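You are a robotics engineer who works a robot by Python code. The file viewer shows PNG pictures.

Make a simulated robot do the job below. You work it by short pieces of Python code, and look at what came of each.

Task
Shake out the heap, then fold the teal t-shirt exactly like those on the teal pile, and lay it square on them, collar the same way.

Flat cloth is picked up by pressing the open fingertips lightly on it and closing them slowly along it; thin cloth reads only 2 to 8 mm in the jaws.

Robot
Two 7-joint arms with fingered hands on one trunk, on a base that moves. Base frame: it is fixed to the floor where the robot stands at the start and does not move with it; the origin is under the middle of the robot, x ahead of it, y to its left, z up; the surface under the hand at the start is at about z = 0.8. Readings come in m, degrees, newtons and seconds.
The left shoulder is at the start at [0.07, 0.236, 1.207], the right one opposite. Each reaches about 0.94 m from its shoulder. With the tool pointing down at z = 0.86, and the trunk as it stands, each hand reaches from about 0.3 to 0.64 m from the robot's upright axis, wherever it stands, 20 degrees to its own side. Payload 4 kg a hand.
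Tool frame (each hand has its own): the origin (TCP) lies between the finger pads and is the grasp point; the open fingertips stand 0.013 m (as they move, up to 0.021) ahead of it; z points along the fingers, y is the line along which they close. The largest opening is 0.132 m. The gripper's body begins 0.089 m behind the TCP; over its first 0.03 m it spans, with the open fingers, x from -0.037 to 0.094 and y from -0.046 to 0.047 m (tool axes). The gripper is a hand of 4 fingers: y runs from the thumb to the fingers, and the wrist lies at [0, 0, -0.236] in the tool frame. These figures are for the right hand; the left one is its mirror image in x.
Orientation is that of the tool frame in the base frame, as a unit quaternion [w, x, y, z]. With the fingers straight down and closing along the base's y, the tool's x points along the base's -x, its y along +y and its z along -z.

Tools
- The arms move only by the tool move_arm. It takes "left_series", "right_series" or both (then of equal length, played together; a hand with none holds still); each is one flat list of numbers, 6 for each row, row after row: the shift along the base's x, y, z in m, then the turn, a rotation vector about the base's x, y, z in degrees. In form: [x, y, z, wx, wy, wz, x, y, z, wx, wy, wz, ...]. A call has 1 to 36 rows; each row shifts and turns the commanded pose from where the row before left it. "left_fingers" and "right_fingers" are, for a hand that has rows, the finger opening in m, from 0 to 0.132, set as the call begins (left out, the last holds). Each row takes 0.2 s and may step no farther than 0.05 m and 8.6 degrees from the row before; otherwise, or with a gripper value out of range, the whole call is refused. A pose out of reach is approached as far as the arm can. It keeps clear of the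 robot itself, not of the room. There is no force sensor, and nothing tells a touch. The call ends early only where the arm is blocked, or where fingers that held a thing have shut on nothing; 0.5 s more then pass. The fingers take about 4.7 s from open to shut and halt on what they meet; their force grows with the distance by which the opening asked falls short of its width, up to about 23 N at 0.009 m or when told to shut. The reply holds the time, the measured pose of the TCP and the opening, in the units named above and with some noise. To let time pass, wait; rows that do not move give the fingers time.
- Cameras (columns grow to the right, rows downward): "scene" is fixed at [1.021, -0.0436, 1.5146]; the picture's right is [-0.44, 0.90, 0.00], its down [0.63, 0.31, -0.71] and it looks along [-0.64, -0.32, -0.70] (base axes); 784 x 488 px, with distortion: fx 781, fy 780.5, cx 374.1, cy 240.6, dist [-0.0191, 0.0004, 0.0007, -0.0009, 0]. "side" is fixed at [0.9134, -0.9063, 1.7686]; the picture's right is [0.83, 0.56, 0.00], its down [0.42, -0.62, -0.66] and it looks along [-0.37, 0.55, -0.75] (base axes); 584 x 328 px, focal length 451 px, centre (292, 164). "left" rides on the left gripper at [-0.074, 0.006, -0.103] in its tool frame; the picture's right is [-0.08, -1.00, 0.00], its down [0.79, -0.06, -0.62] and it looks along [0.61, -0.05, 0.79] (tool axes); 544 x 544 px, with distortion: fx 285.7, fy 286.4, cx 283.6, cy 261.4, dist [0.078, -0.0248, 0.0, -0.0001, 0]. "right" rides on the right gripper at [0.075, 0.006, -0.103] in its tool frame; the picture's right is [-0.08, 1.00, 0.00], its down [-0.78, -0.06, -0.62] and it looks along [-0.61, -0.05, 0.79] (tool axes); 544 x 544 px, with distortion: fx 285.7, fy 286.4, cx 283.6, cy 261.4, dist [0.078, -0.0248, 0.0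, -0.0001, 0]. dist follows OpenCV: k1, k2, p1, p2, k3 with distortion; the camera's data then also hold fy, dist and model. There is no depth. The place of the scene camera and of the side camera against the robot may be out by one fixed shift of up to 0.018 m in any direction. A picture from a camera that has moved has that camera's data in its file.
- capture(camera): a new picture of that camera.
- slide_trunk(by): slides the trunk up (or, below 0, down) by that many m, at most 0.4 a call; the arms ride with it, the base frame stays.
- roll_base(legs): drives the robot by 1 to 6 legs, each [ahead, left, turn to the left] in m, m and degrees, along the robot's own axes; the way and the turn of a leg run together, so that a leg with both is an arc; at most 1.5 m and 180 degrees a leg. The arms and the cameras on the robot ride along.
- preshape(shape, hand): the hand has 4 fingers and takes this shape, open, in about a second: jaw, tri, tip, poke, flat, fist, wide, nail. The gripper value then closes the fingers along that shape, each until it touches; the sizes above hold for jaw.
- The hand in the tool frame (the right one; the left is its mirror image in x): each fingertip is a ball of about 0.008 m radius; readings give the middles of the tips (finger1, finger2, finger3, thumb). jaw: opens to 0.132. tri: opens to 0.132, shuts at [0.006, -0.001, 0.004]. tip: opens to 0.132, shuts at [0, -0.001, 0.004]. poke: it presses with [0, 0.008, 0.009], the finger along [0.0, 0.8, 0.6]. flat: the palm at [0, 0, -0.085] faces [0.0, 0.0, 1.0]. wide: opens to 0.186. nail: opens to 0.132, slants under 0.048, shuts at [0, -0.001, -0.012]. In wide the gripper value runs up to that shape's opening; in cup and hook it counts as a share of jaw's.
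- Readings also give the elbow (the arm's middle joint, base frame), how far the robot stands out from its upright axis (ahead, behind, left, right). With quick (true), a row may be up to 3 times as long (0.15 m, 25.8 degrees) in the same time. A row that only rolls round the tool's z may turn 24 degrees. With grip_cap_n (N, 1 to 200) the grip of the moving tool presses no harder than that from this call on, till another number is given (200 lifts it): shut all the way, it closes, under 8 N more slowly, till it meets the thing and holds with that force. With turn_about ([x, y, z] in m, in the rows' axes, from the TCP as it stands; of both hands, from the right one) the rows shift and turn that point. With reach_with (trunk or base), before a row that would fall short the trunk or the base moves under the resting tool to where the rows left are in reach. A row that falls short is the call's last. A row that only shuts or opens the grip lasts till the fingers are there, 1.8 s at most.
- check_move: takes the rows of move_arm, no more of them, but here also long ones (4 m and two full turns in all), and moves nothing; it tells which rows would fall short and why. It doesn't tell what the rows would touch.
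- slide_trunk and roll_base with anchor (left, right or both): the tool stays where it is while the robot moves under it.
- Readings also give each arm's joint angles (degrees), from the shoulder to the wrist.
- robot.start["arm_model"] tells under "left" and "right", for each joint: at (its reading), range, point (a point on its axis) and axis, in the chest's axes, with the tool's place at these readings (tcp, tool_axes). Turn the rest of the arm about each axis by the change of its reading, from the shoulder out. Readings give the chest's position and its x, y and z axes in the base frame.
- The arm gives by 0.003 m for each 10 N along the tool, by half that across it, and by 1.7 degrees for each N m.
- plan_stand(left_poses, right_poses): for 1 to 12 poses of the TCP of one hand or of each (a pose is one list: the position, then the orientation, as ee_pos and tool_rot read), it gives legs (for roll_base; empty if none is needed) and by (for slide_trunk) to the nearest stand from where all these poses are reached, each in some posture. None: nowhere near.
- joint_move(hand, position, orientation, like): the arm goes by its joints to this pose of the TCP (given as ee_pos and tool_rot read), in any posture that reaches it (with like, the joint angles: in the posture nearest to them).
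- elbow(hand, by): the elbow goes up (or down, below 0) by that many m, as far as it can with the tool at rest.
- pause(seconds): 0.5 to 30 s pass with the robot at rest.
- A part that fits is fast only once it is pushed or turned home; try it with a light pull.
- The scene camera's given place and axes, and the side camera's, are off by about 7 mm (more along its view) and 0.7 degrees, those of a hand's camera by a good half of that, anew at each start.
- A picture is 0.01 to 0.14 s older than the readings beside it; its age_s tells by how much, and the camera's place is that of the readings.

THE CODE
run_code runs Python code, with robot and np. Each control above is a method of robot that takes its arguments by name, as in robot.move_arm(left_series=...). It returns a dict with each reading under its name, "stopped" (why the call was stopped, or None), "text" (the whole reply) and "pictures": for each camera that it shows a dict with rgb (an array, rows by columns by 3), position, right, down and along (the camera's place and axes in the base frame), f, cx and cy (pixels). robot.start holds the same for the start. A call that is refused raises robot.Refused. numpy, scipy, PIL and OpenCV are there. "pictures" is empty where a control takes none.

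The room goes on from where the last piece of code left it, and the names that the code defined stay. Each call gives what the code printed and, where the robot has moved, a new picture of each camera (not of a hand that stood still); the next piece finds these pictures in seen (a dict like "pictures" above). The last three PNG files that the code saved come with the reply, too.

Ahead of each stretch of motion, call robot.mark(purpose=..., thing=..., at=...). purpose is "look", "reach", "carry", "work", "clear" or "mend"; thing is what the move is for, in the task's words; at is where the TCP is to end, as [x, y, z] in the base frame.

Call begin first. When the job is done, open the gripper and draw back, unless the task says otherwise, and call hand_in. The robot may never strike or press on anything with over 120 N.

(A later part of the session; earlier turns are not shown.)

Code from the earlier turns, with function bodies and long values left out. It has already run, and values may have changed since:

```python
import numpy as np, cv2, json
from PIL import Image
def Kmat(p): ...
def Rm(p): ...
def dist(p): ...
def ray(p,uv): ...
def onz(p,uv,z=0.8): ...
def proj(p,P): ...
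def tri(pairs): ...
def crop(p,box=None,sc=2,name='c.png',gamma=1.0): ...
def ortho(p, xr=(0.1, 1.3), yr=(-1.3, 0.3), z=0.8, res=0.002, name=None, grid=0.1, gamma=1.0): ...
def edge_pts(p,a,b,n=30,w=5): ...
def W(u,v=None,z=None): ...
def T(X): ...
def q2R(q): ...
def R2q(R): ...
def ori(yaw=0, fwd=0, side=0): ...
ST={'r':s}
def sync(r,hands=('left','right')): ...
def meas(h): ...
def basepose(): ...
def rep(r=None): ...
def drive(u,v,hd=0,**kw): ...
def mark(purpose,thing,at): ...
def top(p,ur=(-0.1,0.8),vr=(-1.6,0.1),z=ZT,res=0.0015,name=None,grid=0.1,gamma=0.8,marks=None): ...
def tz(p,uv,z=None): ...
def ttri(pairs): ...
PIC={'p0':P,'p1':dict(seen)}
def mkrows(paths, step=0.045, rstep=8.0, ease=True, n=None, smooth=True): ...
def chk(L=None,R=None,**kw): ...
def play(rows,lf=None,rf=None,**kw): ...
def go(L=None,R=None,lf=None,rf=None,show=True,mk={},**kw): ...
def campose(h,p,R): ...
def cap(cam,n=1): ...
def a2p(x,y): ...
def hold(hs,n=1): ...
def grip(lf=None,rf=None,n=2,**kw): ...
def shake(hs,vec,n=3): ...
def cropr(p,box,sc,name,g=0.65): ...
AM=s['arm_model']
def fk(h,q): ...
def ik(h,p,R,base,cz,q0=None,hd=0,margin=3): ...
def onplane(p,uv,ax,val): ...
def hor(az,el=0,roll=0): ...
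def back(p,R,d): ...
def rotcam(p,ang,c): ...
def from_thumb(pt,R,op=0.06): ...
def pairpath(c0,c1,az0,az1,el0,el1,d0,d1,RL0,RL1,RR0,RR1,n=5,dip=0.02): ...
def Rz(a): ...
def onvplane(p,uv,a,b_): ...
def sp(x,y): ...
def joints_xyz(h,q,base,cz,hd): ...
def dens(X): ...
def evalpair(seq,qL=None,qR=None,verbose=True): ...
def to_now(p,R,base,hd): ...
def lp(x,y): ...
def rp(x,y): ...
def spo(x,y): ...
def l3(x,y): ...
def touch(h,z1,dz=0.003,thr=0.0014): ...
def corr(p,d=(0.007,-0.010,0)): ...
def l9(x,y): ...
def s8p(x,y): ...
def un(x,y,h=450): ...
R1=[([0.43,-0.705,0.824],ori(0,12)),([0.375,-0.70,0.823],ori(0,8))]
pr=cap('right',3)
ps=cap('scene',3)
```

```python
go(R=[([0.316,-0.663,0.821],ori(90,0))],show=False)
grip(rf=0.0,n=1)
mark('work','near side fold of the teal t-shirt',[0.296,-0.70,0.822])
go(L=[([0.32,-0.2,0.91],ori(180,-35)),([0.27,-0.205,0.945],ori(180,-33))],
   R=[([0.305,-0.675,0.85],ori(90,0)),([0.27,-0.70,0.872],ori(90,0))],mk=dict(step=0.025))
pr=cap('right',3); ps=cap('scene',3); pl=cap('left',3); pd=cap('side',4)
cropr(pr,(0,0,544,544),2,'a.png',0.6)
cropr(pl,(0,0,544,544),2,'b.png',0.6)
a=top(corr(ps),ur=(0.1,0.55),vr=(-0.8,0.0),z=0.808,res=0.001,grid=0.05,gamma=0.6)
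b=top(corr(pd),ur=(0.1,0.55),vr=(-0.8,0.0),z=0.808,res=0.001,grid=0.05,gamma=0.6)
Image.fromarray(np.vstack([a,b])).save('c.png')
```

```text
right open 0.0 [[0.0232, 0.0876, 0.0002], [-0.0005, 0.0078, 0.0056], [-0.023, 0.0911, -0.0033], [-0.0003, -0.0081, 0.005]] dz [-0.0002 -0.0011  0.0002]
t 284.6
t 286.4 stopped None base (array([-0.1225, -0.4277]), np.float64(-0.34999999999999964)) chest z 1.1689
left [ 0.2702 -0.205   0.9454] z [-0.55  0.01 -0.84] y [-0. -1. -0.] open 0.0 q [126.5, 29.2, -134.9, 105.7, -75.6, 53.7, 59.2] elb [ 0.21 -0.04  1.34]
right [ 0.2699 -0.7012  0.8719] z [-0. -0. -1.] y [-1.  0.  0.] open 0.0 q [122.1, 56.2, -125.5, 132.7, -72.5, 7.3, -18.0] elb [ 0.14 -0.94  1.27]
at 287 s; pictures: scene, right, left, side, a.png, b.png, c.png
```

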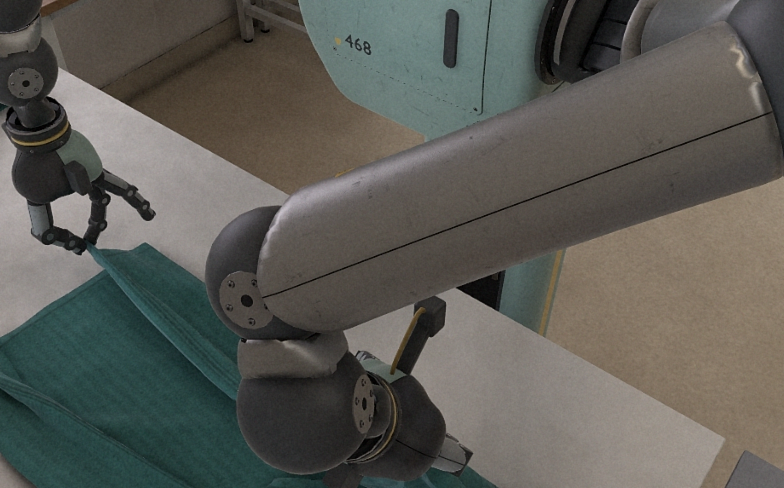

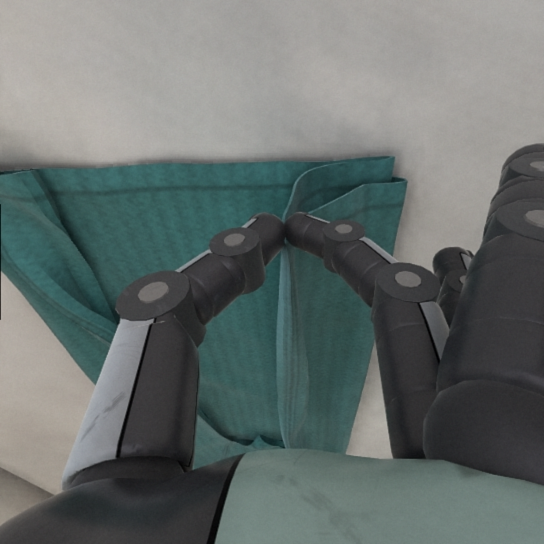

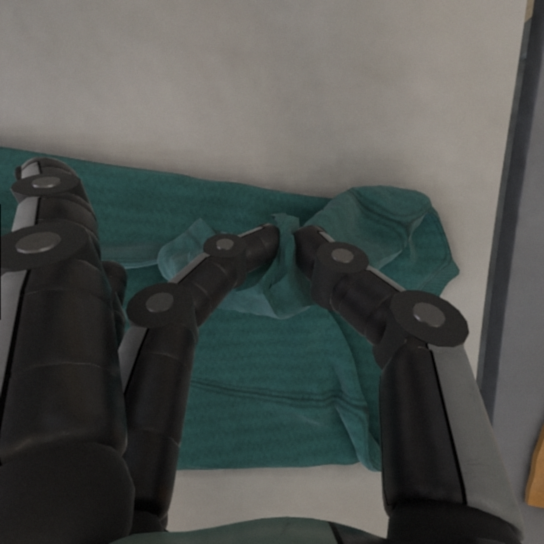

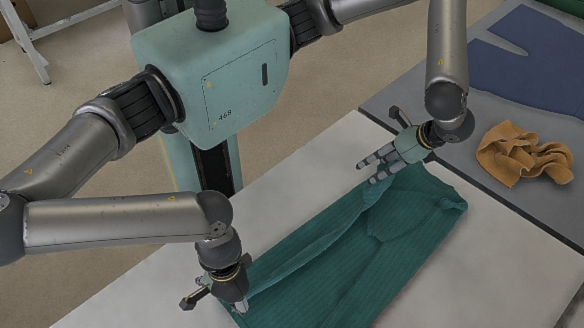

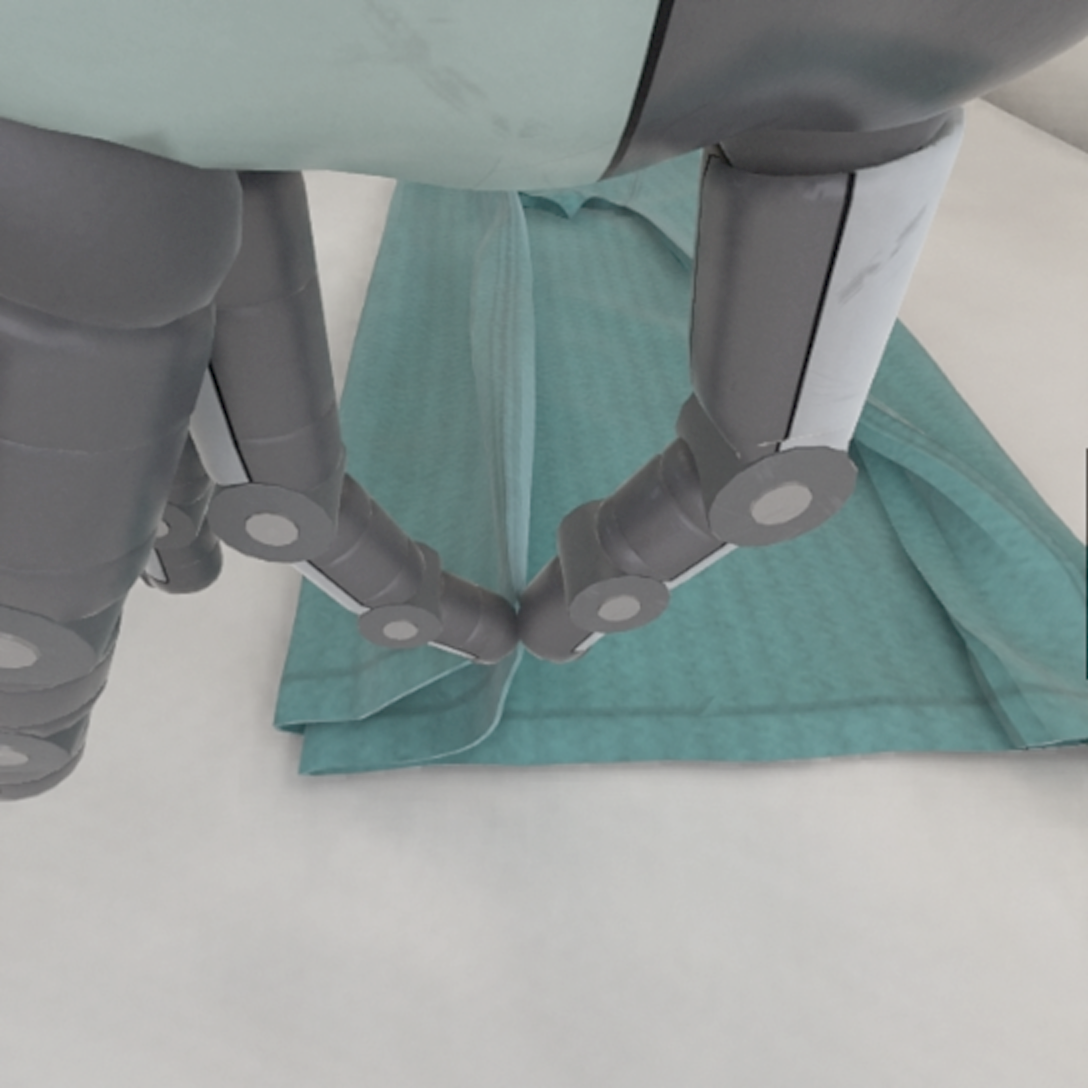

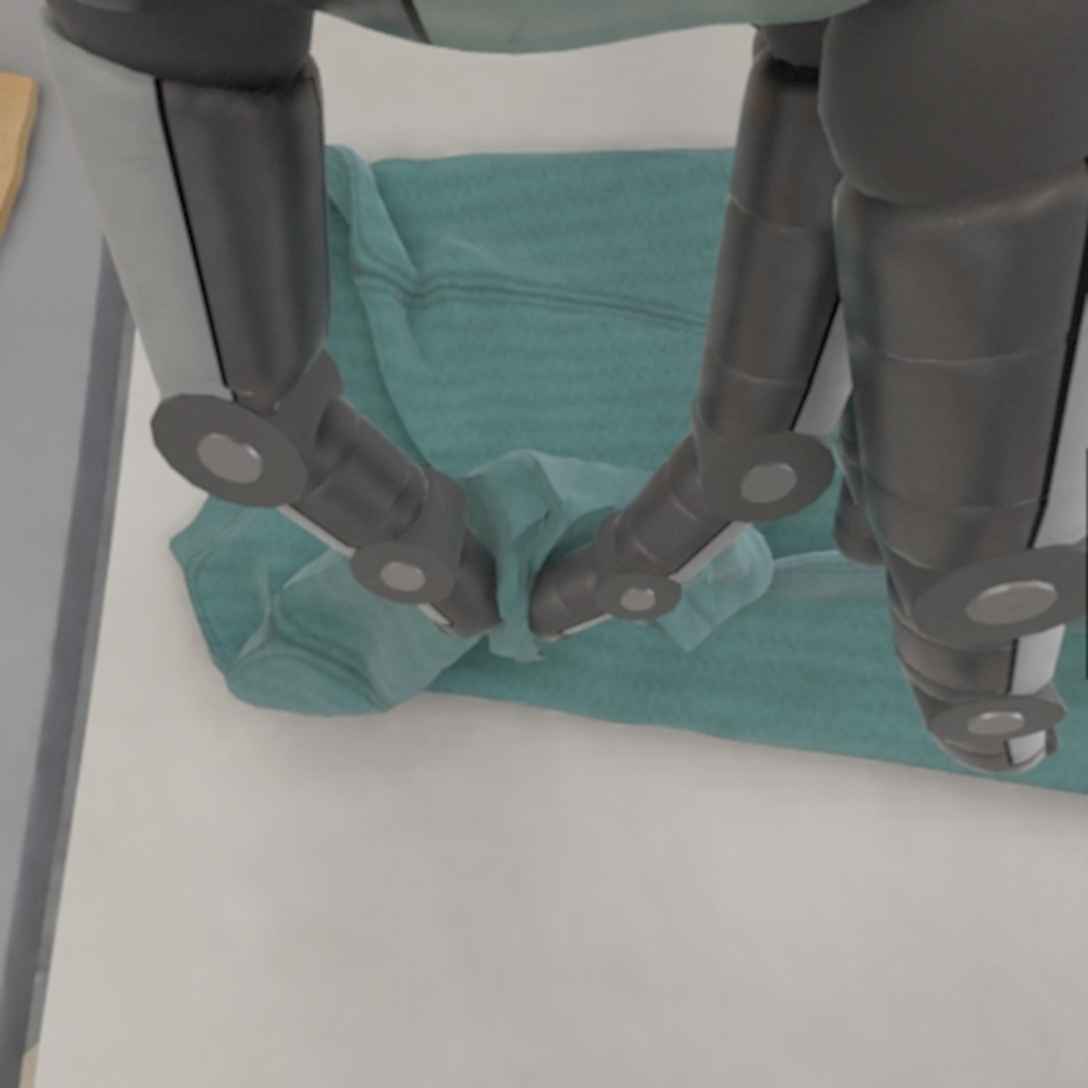

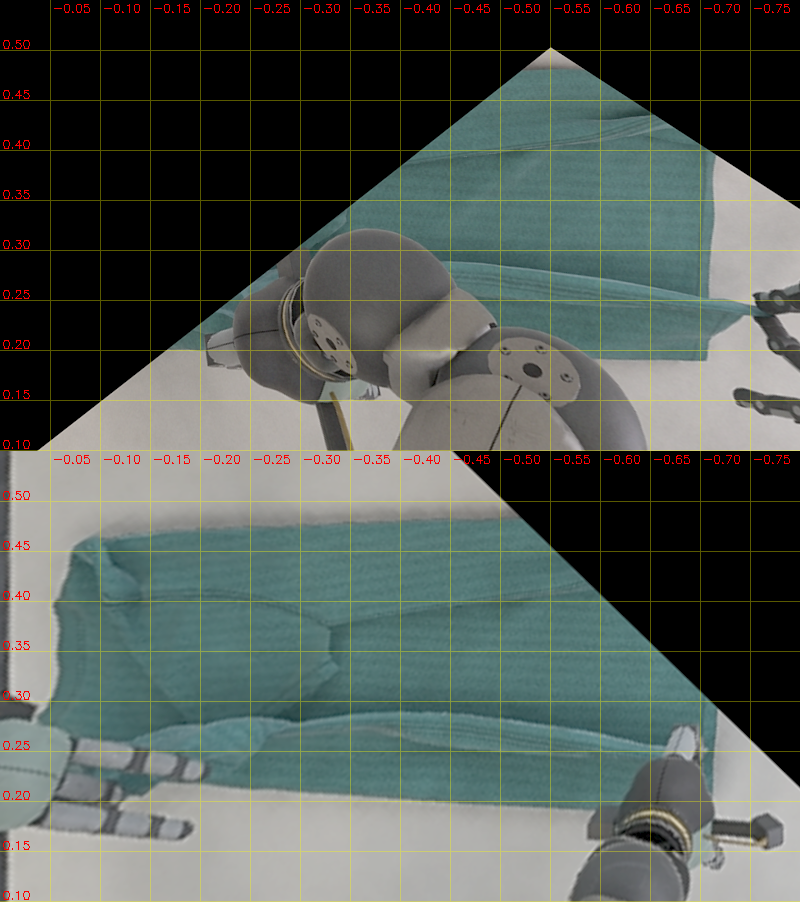

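```python
go(L=[([0.19,-0.2,0.94],ori(180,-30)),([0.245,-0.203,0.93],ori(180,-33)),([0.295,-0.208,0.895],ori(180,-35)),([0.322,-0.212,0.855],ori(180,-35))],
   R=[([0.27,-0.70,0.872],ori(90,0)),([0.28,-0.70,0.862],ori(90,0)),([0.292,-0.70,0.842],ori(90,0)),([0.298,-0.70,0.822],ori(90,0))],mk=dict(step=0.035))
pr=cap('right',3); ps=cap('scene',3); pl=cap('left',3); pd=cap('side',4)
top(pl,ur=(0.1,0.5),vr=(-0.45,0.0),z=0.81,res=0.0005,grid=0.05,gamma=0.6,name='a.png');
a=top(corr(ps),ur=(0.1,0.55),vr=(-0.8,0.0),z=0.808,res=0.001,grid=0.05,gamma=0.6)
b=top(corr(pd),ur=(0.1,0.55),vr=(-0.8,0.0),z=0.808,res=0.001,grid=0.05,gamma=0.6)
Image.fromarray(np.vstack([a,b])).save('c.png')
```

```text
t 289.9 stopped None base (array([-0.1225, -0.4277]), np.float64(-0.34999999999999964)) chest z 1.169
left [ 0.3218 -0.2124  0.8552] z [-0.58  0.   -0.82] y [-0. -1. -0.] open 0.0 q [112.6, 19.8, -139.7, 87.6, -71.2, 53.3, 52.5] elb [ 0.27 -0.1   1.27]
right [ 0.2978 -0.7009  0.8221] z [-0.01 -0.   -1.  ] y [-1.   -0.    0.01] open 0.0 q [113.9, 52.7, -127.3, 124.8, -67.4, 1.9, -22.4] elb [ 0.16 -0.93  1.24]
at 290 s; pictures: scene, right, left, side, a.png, c.png
```

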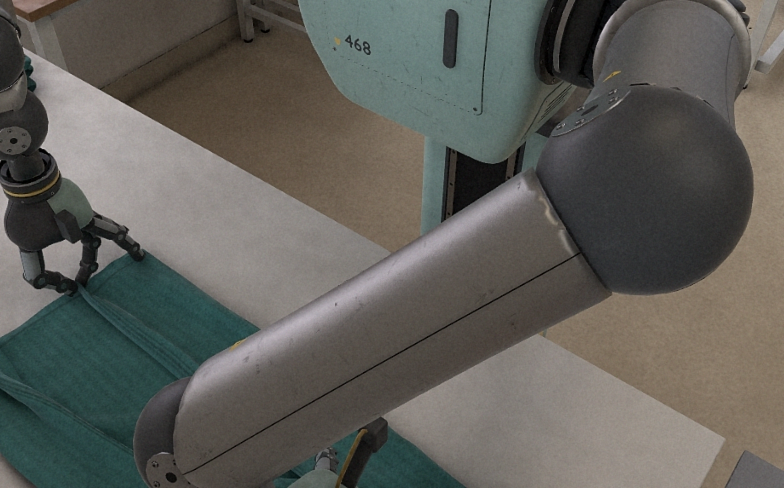

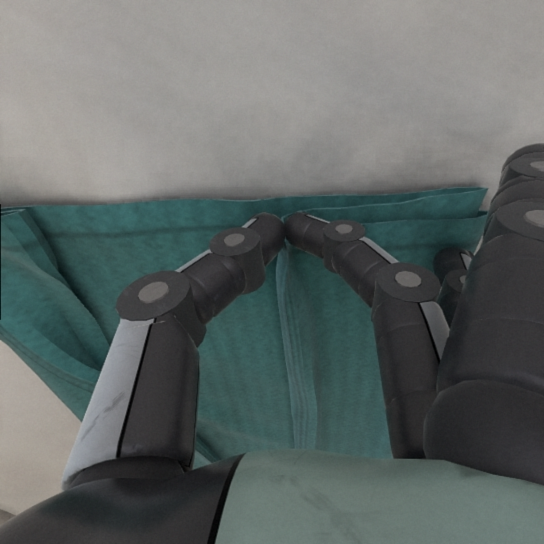

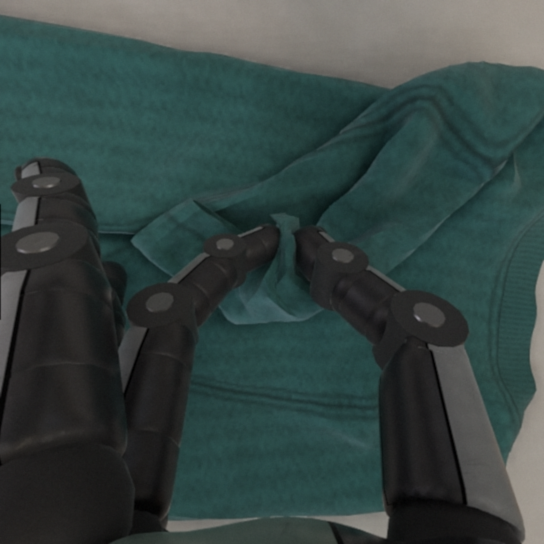

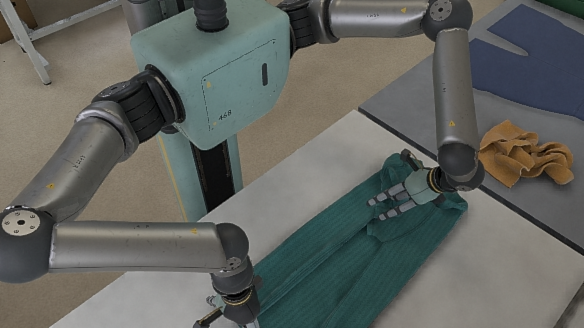

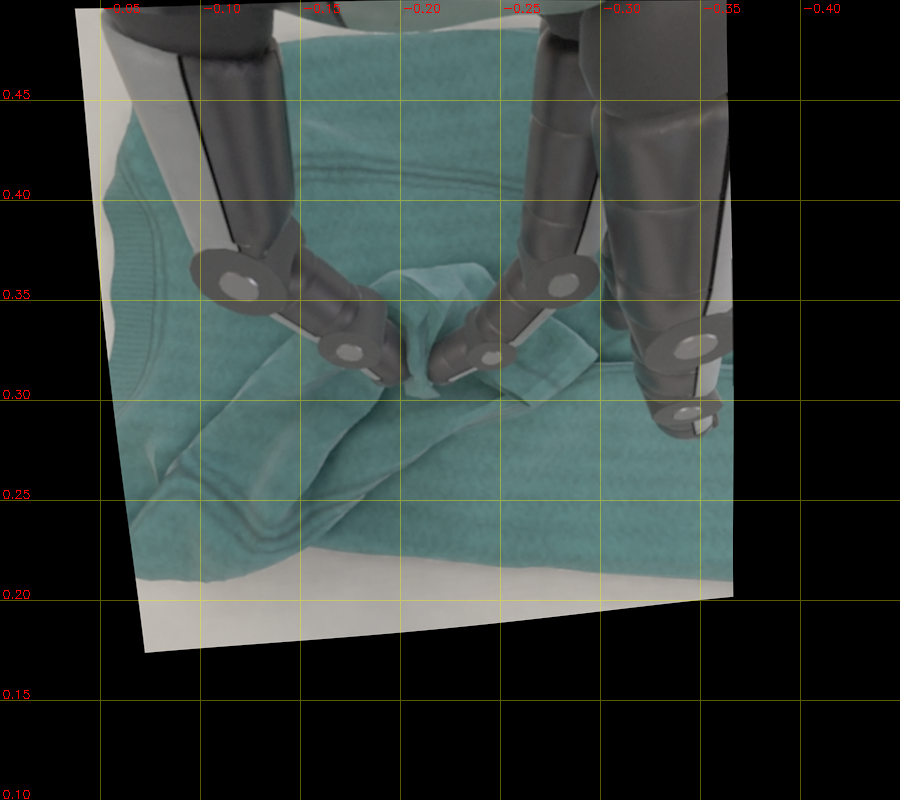

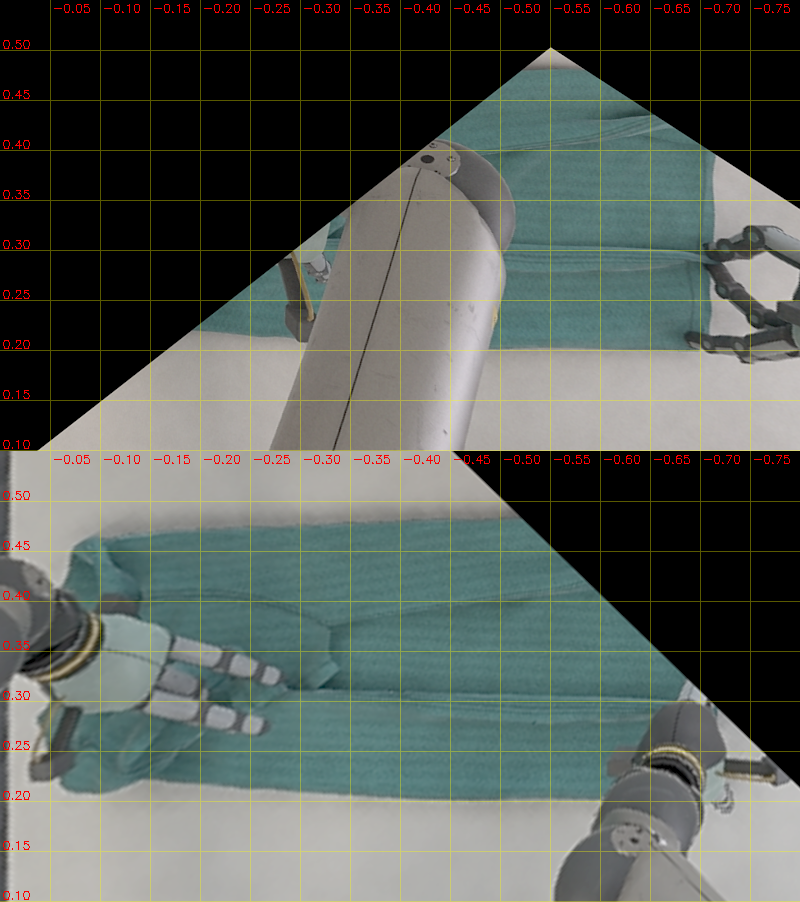

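```python
go(L=[([0.325,-0.212,0.843],ori(180,-35))],show=False)
mark('clear','near sleeve of the teal t-shirt',[0.30,-0.2,0.90])
grip(lf=0.045,n=1)
pl0=cap('left',3)
go(L=[([0.315,-0.208,0.875],ori(180,-30)),([0.295,-0.195,0.895],ori(185,-22))])
pl=cap('left',3); pd=cap('side',6)
top(pl,ur=(0.15,0.5),vr=(-0.40,0.0),z=0.818,res=0.0004,grid=0.05,gamma=0.6,name='a.png');
top(pl0,ur=(0.15,0.5),vr=(-0.40,0.0),z=0.818,res=0.0004,grid=0.05,gamma=0.6,name='b.png');
crop(pd,(330,130,490,270),6,'c.png',0.6)
```

```text
left open 0.047 [[-0.0229, 0.1005, -0.0108], [0.0001, 0.0316, 0.0054], [0.0233, 0.1021, -0.0121], [0.0, -0.0331, 0.0029]] dz [-0.0001 -0.0009 -0.0002]
t 291.7
t 292.9 stopped None base (array([-0.1226, -0.4277]), np.float64(-0.34999999999999964)) chest z 1.1691
left [ 0.2945 -0.1952  0.8952] z [-0.38 -0.   -0.93] y [ 0.08 -1.   -0.03] open 0.0466 q [123.2, 34.6, -133.6, 109.4, -69.2, 38.4, 69.6] elb [ 0.21 -0.02  1.31]
right [ 0.2978 -0.701   0.8223] z [-0.01 -0.   -1.  ] y [-1.    0.    0.01] open 0.0 q [113.9, 52.6, -127.3, 124.7, -67.4, 2.0, -22.5] elb [ 0.16 -0.93  1.24]
at 293 s; pictures: scene, left, side, a.png, b.png, c.png
```

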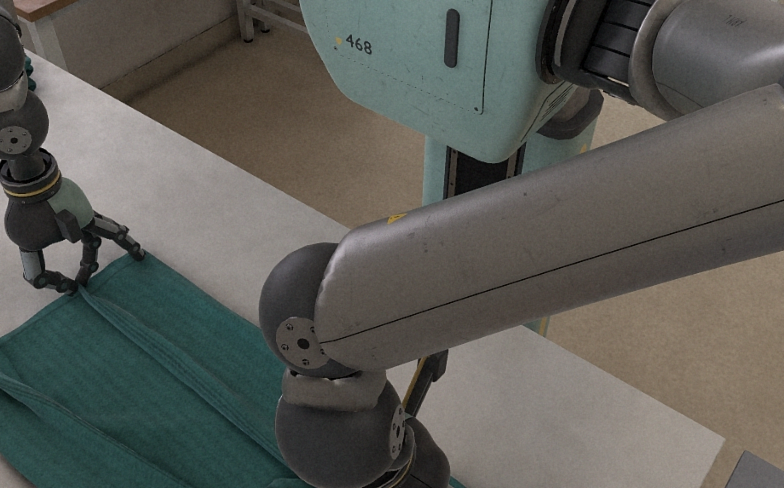

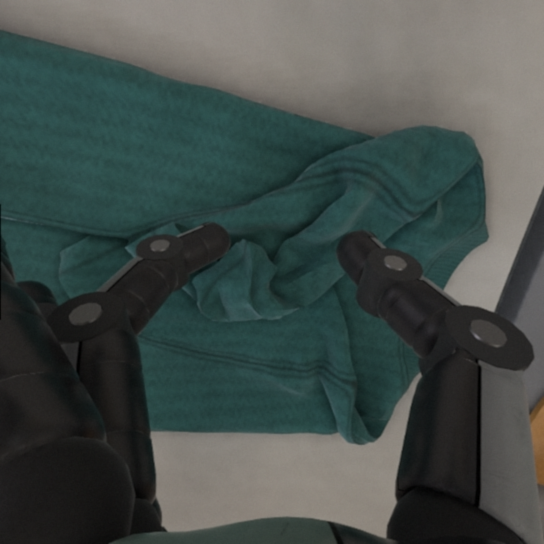

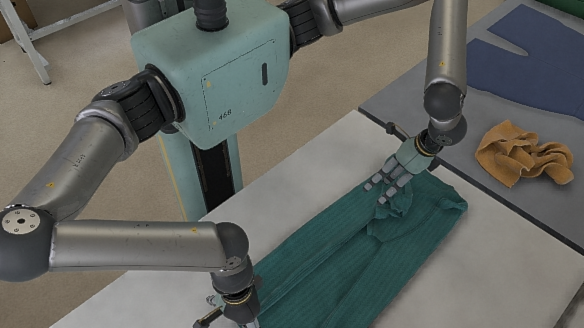

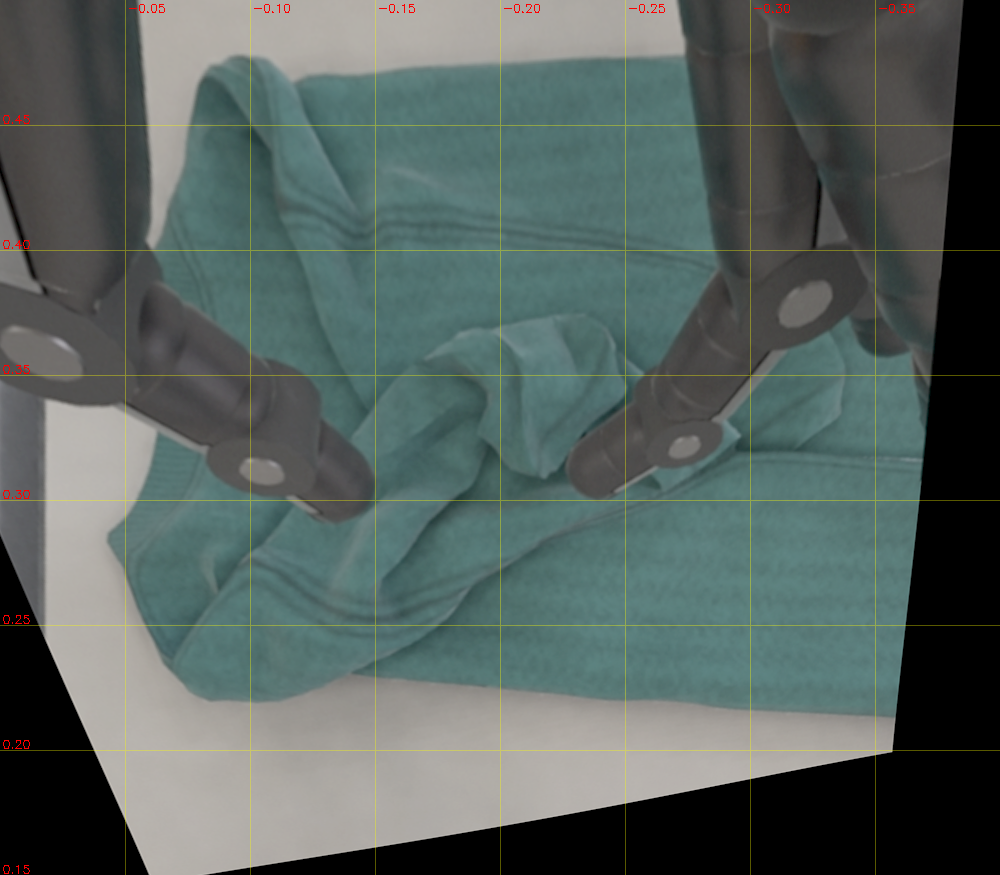

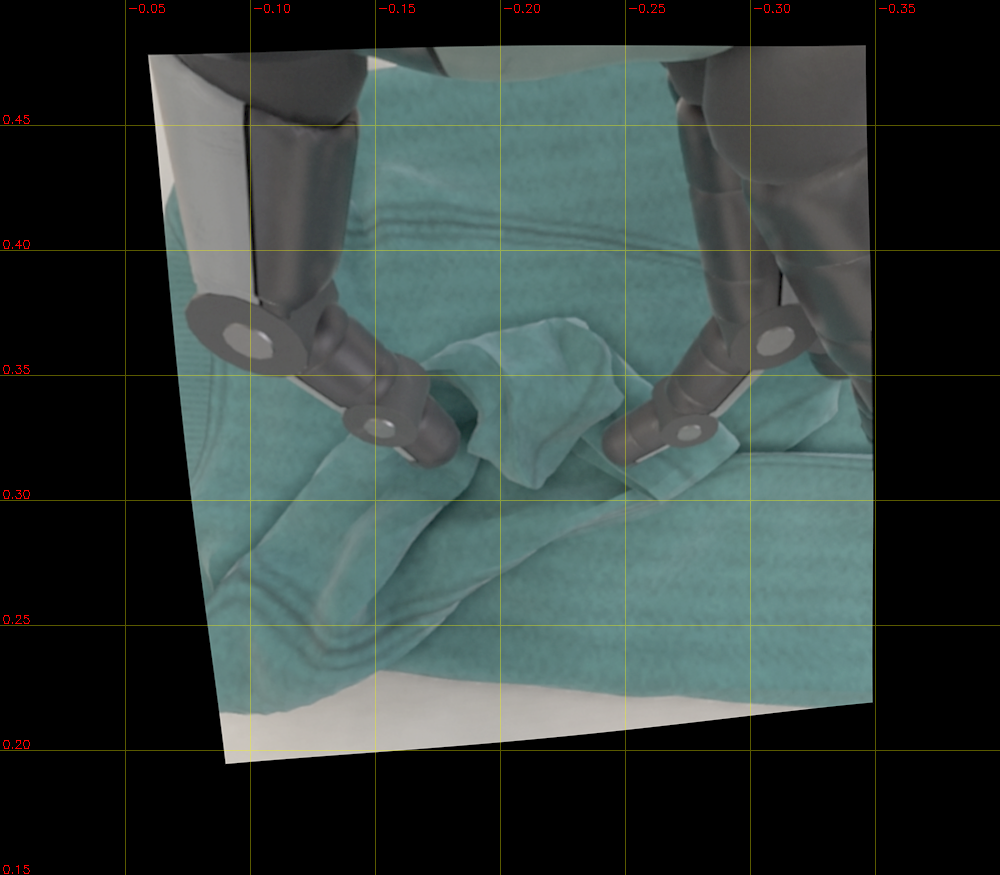

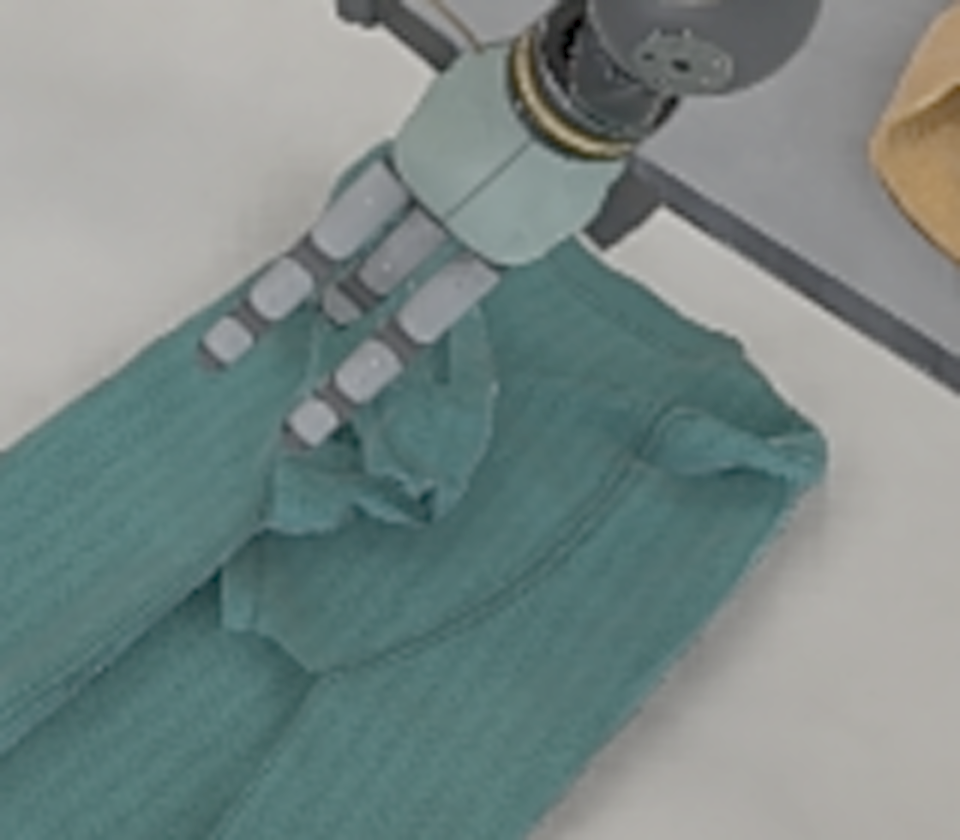

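```python
mark('work','near sleeve of the teal t-shirt',[0.425,-0.255,0.826])
L1=[([0.283,-0.222,0.86],ori(165,-8)),([0.287,-0.229,0.827],ori(158,0))]
L2=[([0.35,-0.24,0.826],ori(158,0)),([0.425,-0.252,0.826],ori(158,0)),([0.43,-0.245,0.875],ori(165,-6)),([0.39,-0.215,0.91],ori(180,-15))]
r=chk(L=L1+L2)
go(L=L1,lf=0.036,show=False)
go(L=L2,mk=dict(step=0.028))
pl=cap('left',3); pd=cap('side',6)
top(pl,ur=(0.15,0.55),vr=(-0.40,0.0),z=0.815,res=0.0004,grid=0.05,gamma=0.6,name='a.png');
top(corr(pd),ur=(0.1,0.55),vr=(-0.6,0.02),z=0.81,res=0.0007,grid=0.05,gamma=0.6,name='b.png');
```

```text
14 rows: every row is in reach
left fingertips at the last pose, as now bent (base frame): [[0.773, -0.295, 0.929], [0.805, -0.228, 0.905], [0.816, -0.303, 0.916], [0.819, -0.166, 0.907]]
t 297.4 stopped None base (array([-0.1225, -0.4277]), np.float64(-0.34999999999999964)) chest z 1.1696
left [ 0.3906 -0.216   0.9105] z [-0.26  0.   -0.96] y [-0. -1. -0.] open 0.0374 q [118.5, 27.6, -128.0, 91.9, -74.2, 37.2, 56.7] elb [ 0.24 -0.05  1.3 ]
right [ 0.2982 -0.7013  0.8221] z [-0.01 -0.   -1.  ] y [-1.    0.    0.01] open 0.0 q [113.8, 52.7, -127.3, 124.7, -67.4, 1.9, -22.5] elb [ 0.16 -0.93  1.25]
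at 297 s; pictures: scene, left, side, a.png, b.png
```

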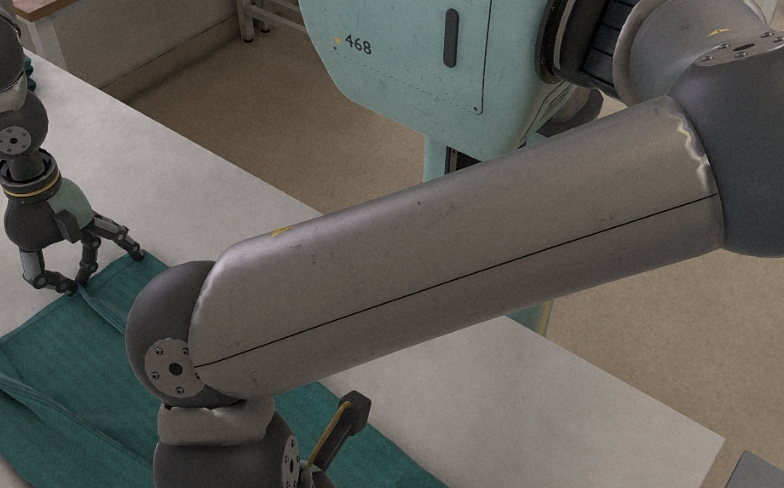

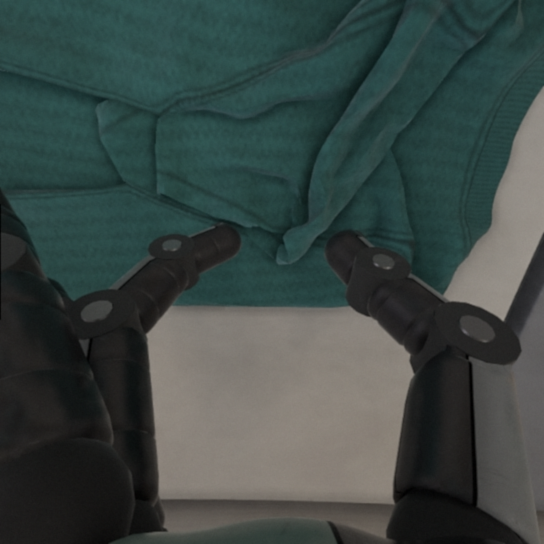

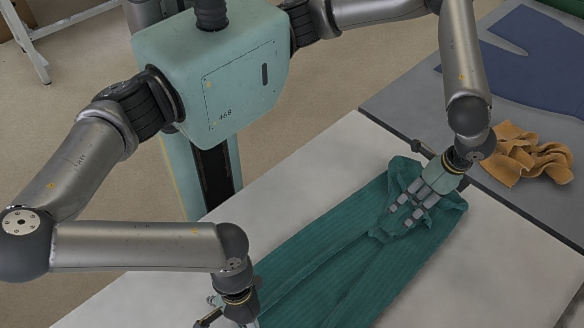

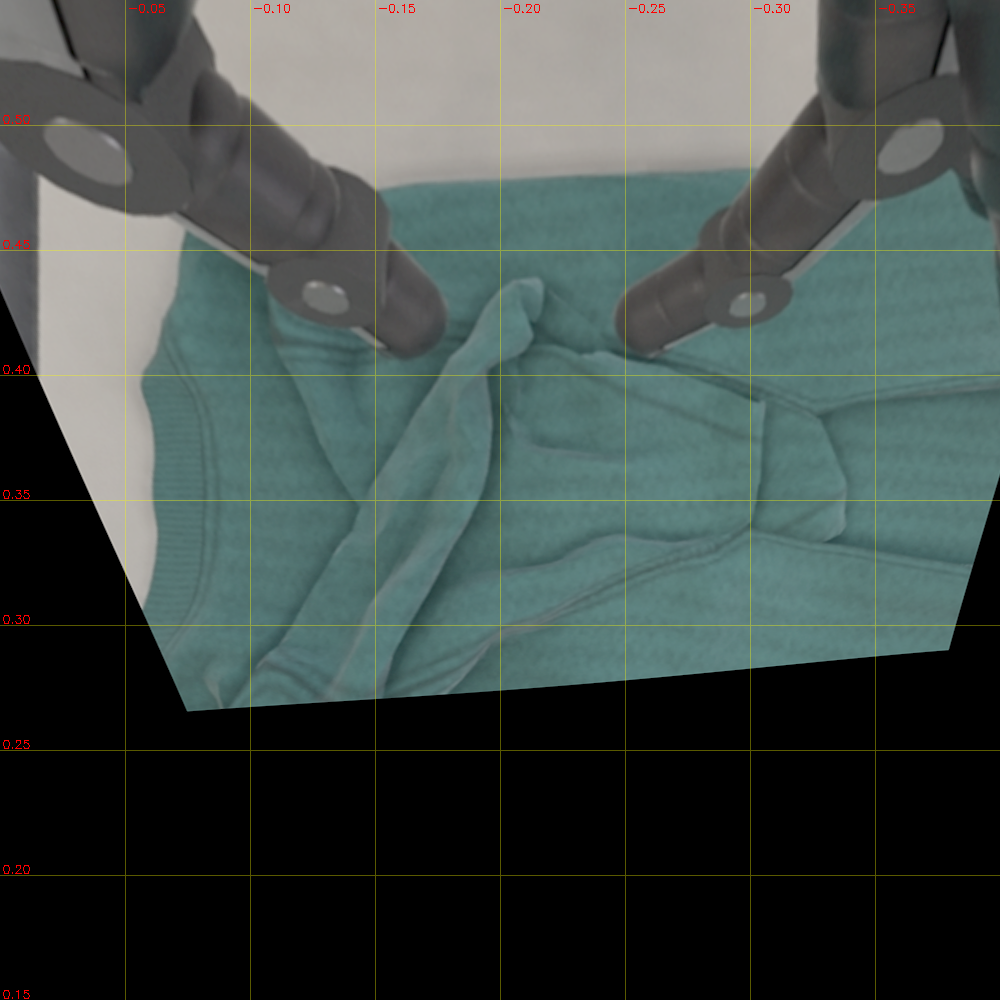

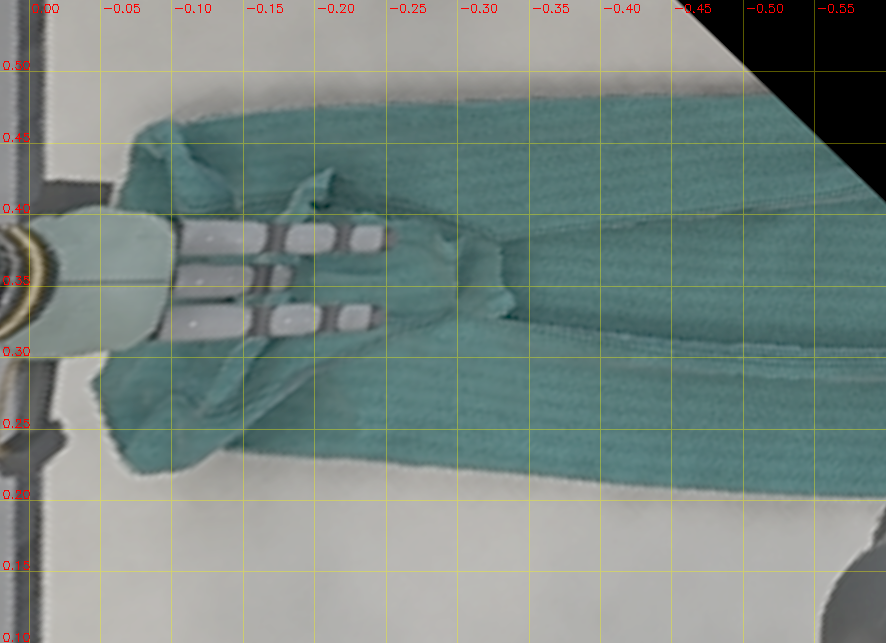

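```python
ims=[]
for k in ['h1','h2','h3','h4','h5','h6','s1','s2']:
    v=PIC[k]
    if 'rgb' in v: v={'x':v}
    for c in ('left','right','x'):
        if c in v:
            im=cv2.resize(v[c]['rgb'],(360,360)); im=(255*(im/255.)**0.6).astype(np.uint8); cv2.putText(im,k+c,(5,20),0,0.7,(255,0,0),2); ims.append(im)
while len(ims)%4: ims.append(np.zeros_like(ims[0]))
Image.fromarray(np.vstack([np.hstack(ims[i:i+4]) for i in range(0,len(ims),4)])).save('a.png')
print({k:v for k,v in robot.start.items() if 'stand' in k})
Image.fromarray(np.vstack([cv2.resize(robot.start['pictures']['side']['rgb'],(1168,656)),cv2.resize(robot.start['pictures']['scene']['rgb'],(1168,727))])).save('b.png')
print(AM['left']['range'])
```

```text
{'stands out': [0.59, 0.29, 0.32, 0.59]}
[[-66.0, 170.0], [-23.0, 147.0], [-147.0, 147.0], [2.0, 144.0], [-84.0, 84.0], [-115.0, 115.0], [-172.0, 172.0]]
at 297 s; pictures: a.png, b.png
```

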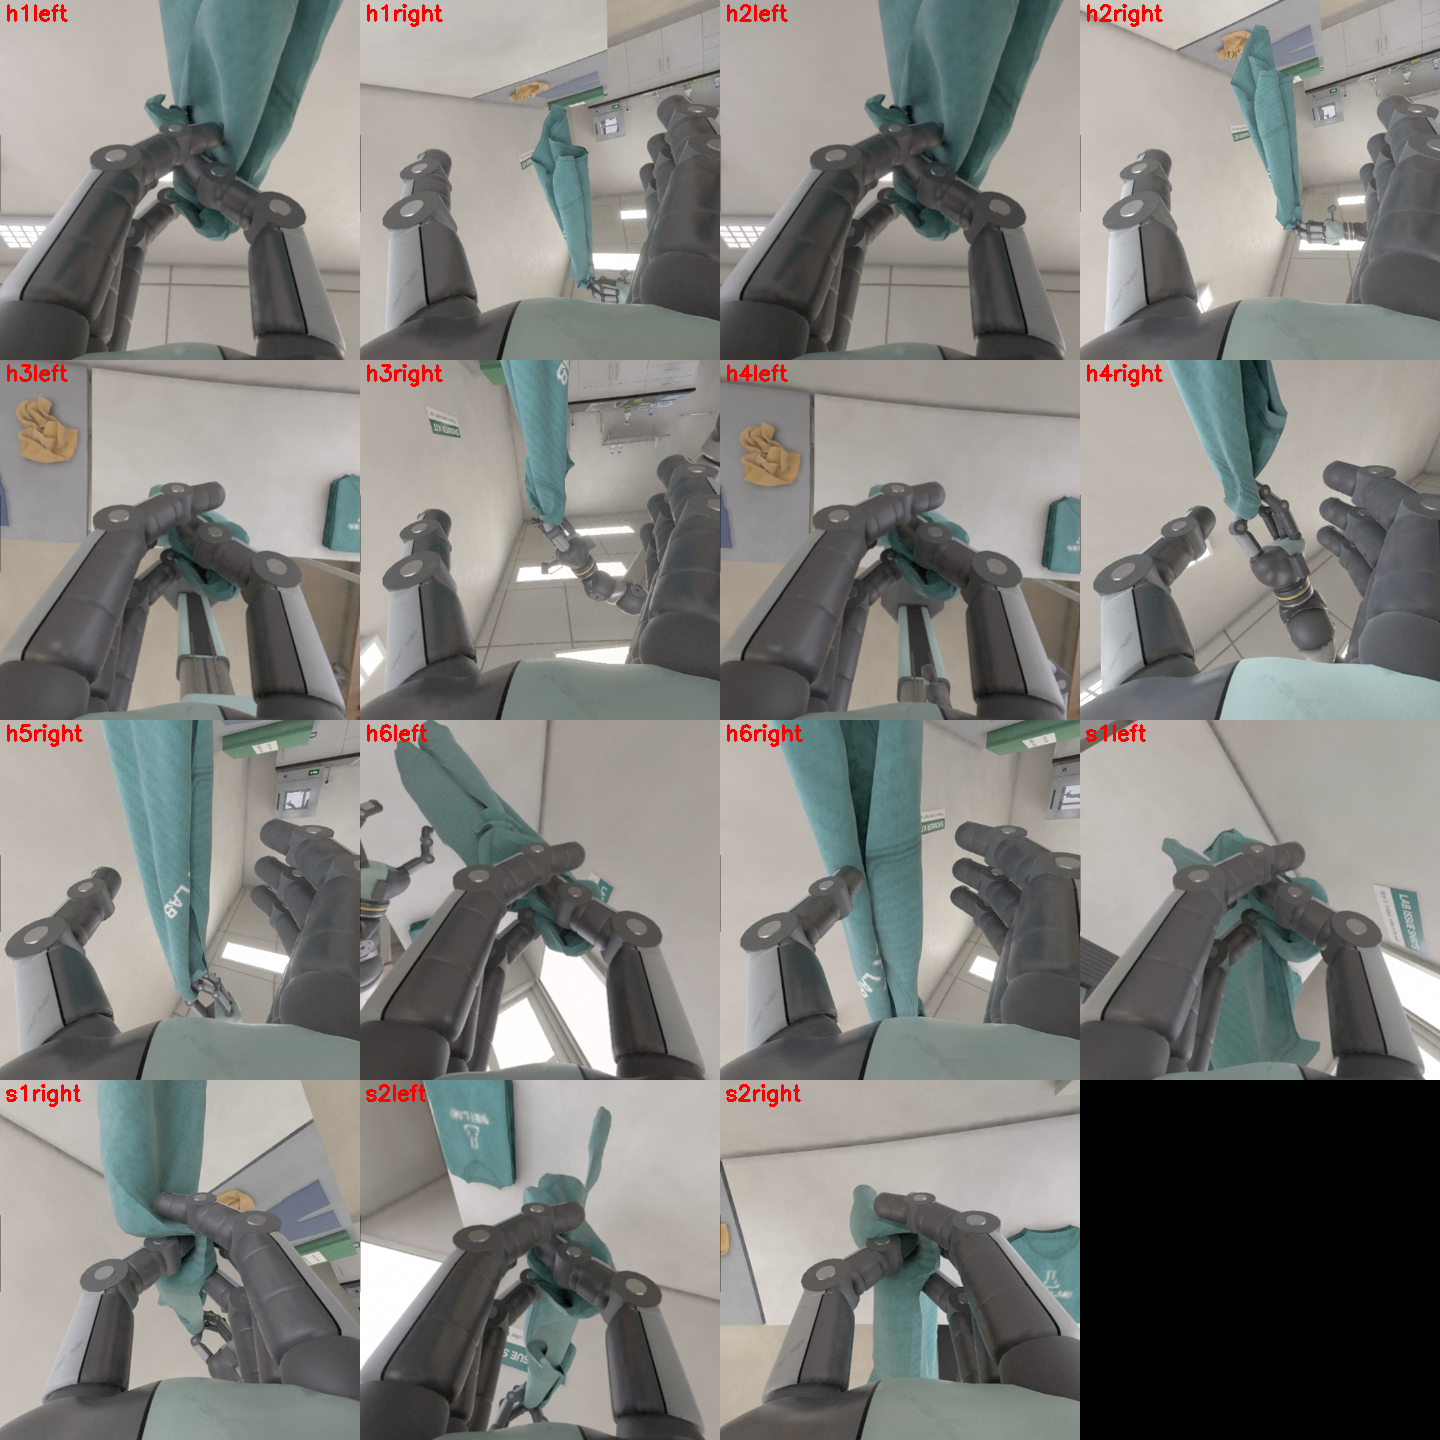

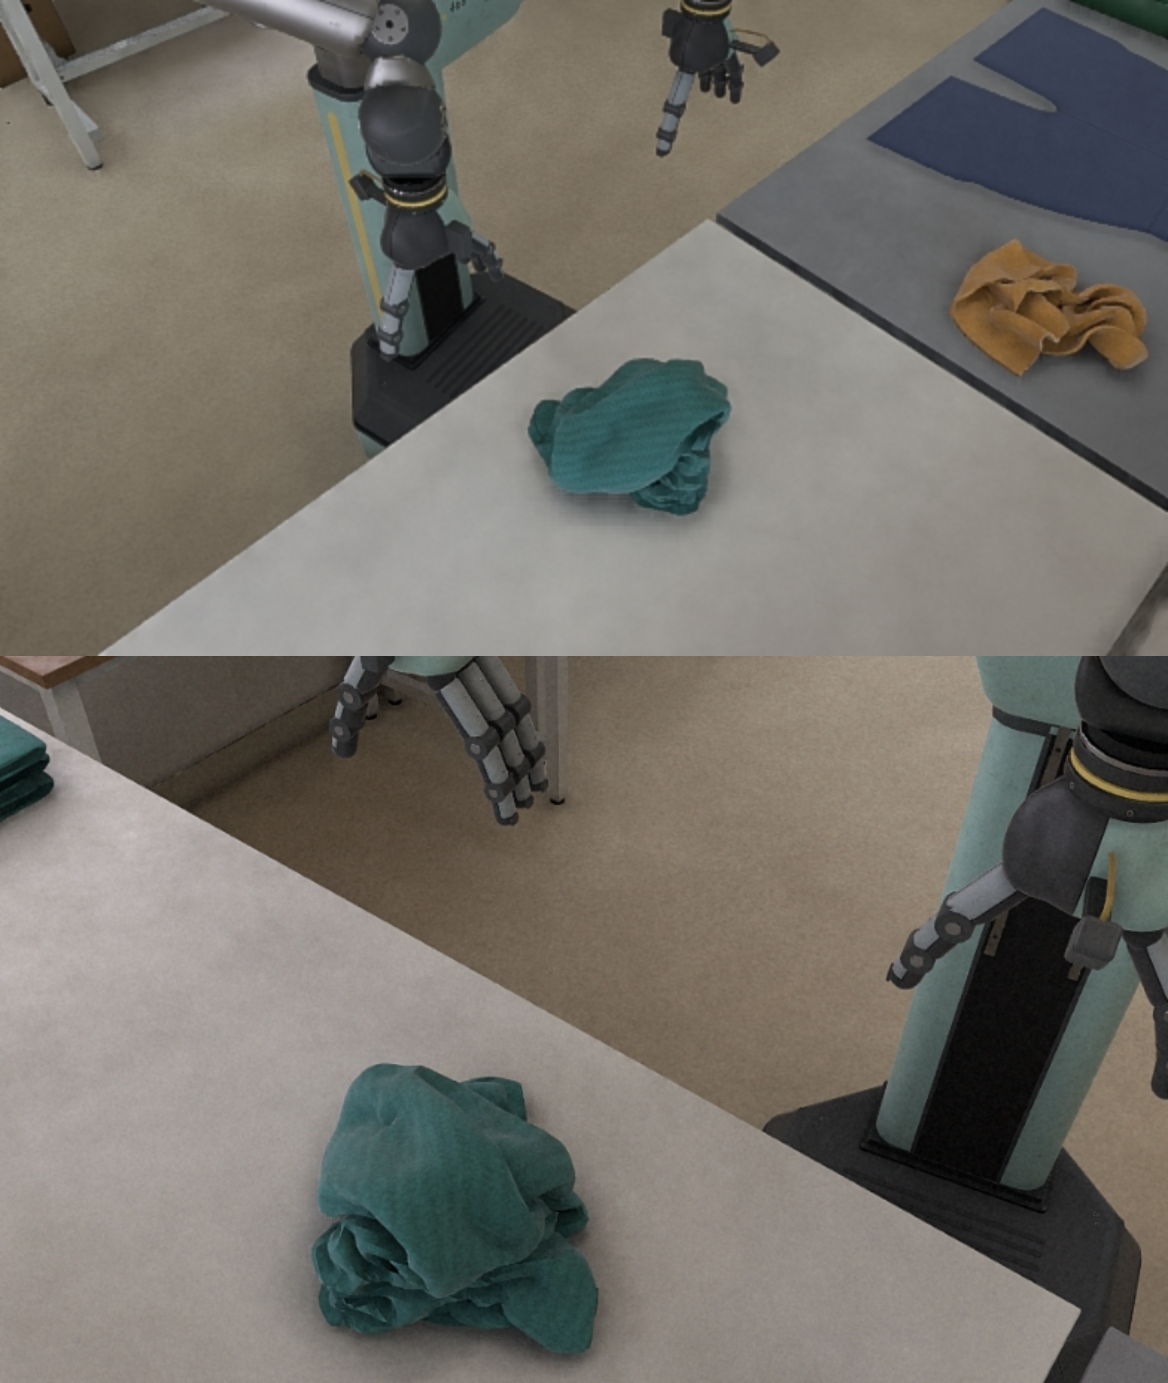

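```python
cz=1.169
qL0=list(ST['r']['left_joint angles']); qL0[6]-=180
qR0=list(ST['r']['right_joint angles']); qR0[6]+=90
b1=(-0.125,-0.66)
seq=[([0.437,-0.712,0.815],ori(0),[0.238,-0.696,0.815],ori(0),b1,cz,0),
     ([0.437,-0.78,0.83],ori(0),[0.238,-0.765,0.83],ori(0),b1,cz,0),
     ([0.437,-0.93,0.83],ori(0),[0.238,-0.915,0.83],ori(0),(-0.125,-0.81),cz,0),
     ([0.437,-0.80,0.99],ori(0),[0.238,-0.785,0.99],ori(0),(-0.125,-0.81),cz,0),
     ([0.437,-0.45,0.97],ori(0),[0.238,-0.435,0.97],ori(0),(-0.125,-0.44),cz,0),
     ([0.44,-0.33,0.83],ori(0),[0.24,-0.32,0.83],ori(0),(-0.125,-0.44),cz,0),
     ([0.44,-0.50,1.2],ori(0),[0.24,-0.49,1.2],ori(0),(-0.125,-0.44),cz+0.2,0),
    ]
evalpair(seq,qL0,qR0)
p=PIC['s2']['left']; print(T(p['position']))
top(p,ur=(-0.05,0.5),vr=(-1.5,-1.0),z=0.845,res=0.0006,grid=0.05,gamma=0.6,name='a.png');
p=PIC['s2']['right']; print(T(p['position']))
top(p,ur=(-0.05,0.5),vr=(-1.5,-1.0),z=0.845,res=0.0006,grid=0.05,gamma=0.6,name='b.png');
```

```text
L [ 102   -6 -121   71  -63   22 -101] 0.0 R [ 104   14 -113  124  -67    1  107] 0.0 gap 0.14
L [ 102  -18 -122   57  -65   29 -102] 0.0 R [ 107   27 -115  132  -67    1  102] 0.0 gap 0.13
L [ 102  -18 -122   57  -65   29 -102] 0.0 R [ 107   27 -115  132  -67    1  102] 0.0 gap 0.13
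L [ 121    4 -115   80  -73   35 -106] 0.0 R [122  10 -96 119 -74  27 111] 0.0 gap 0.14
L [ 119    2 -115   78  -72   33 -105] 0.0 R [120  13 -98 122 -73  24 111] 0.0 gap 0.15
L [ 108   17 -124   90  -61   18 -108] 0.0 R [ 106  -10 -109  102  -66   11  112] 0.0 gap 0.16
L [ 122   -8 -117   68  -73   41 -106] 0.0 R [125  23 -98 128 -74  29 107] 0.0 gap 0.14
[ 0.0336 -0.8147  1.546 ]
[ 0.5243 -0.8458  1.5737]
at 297 s; pictures: a.png, b.png
```

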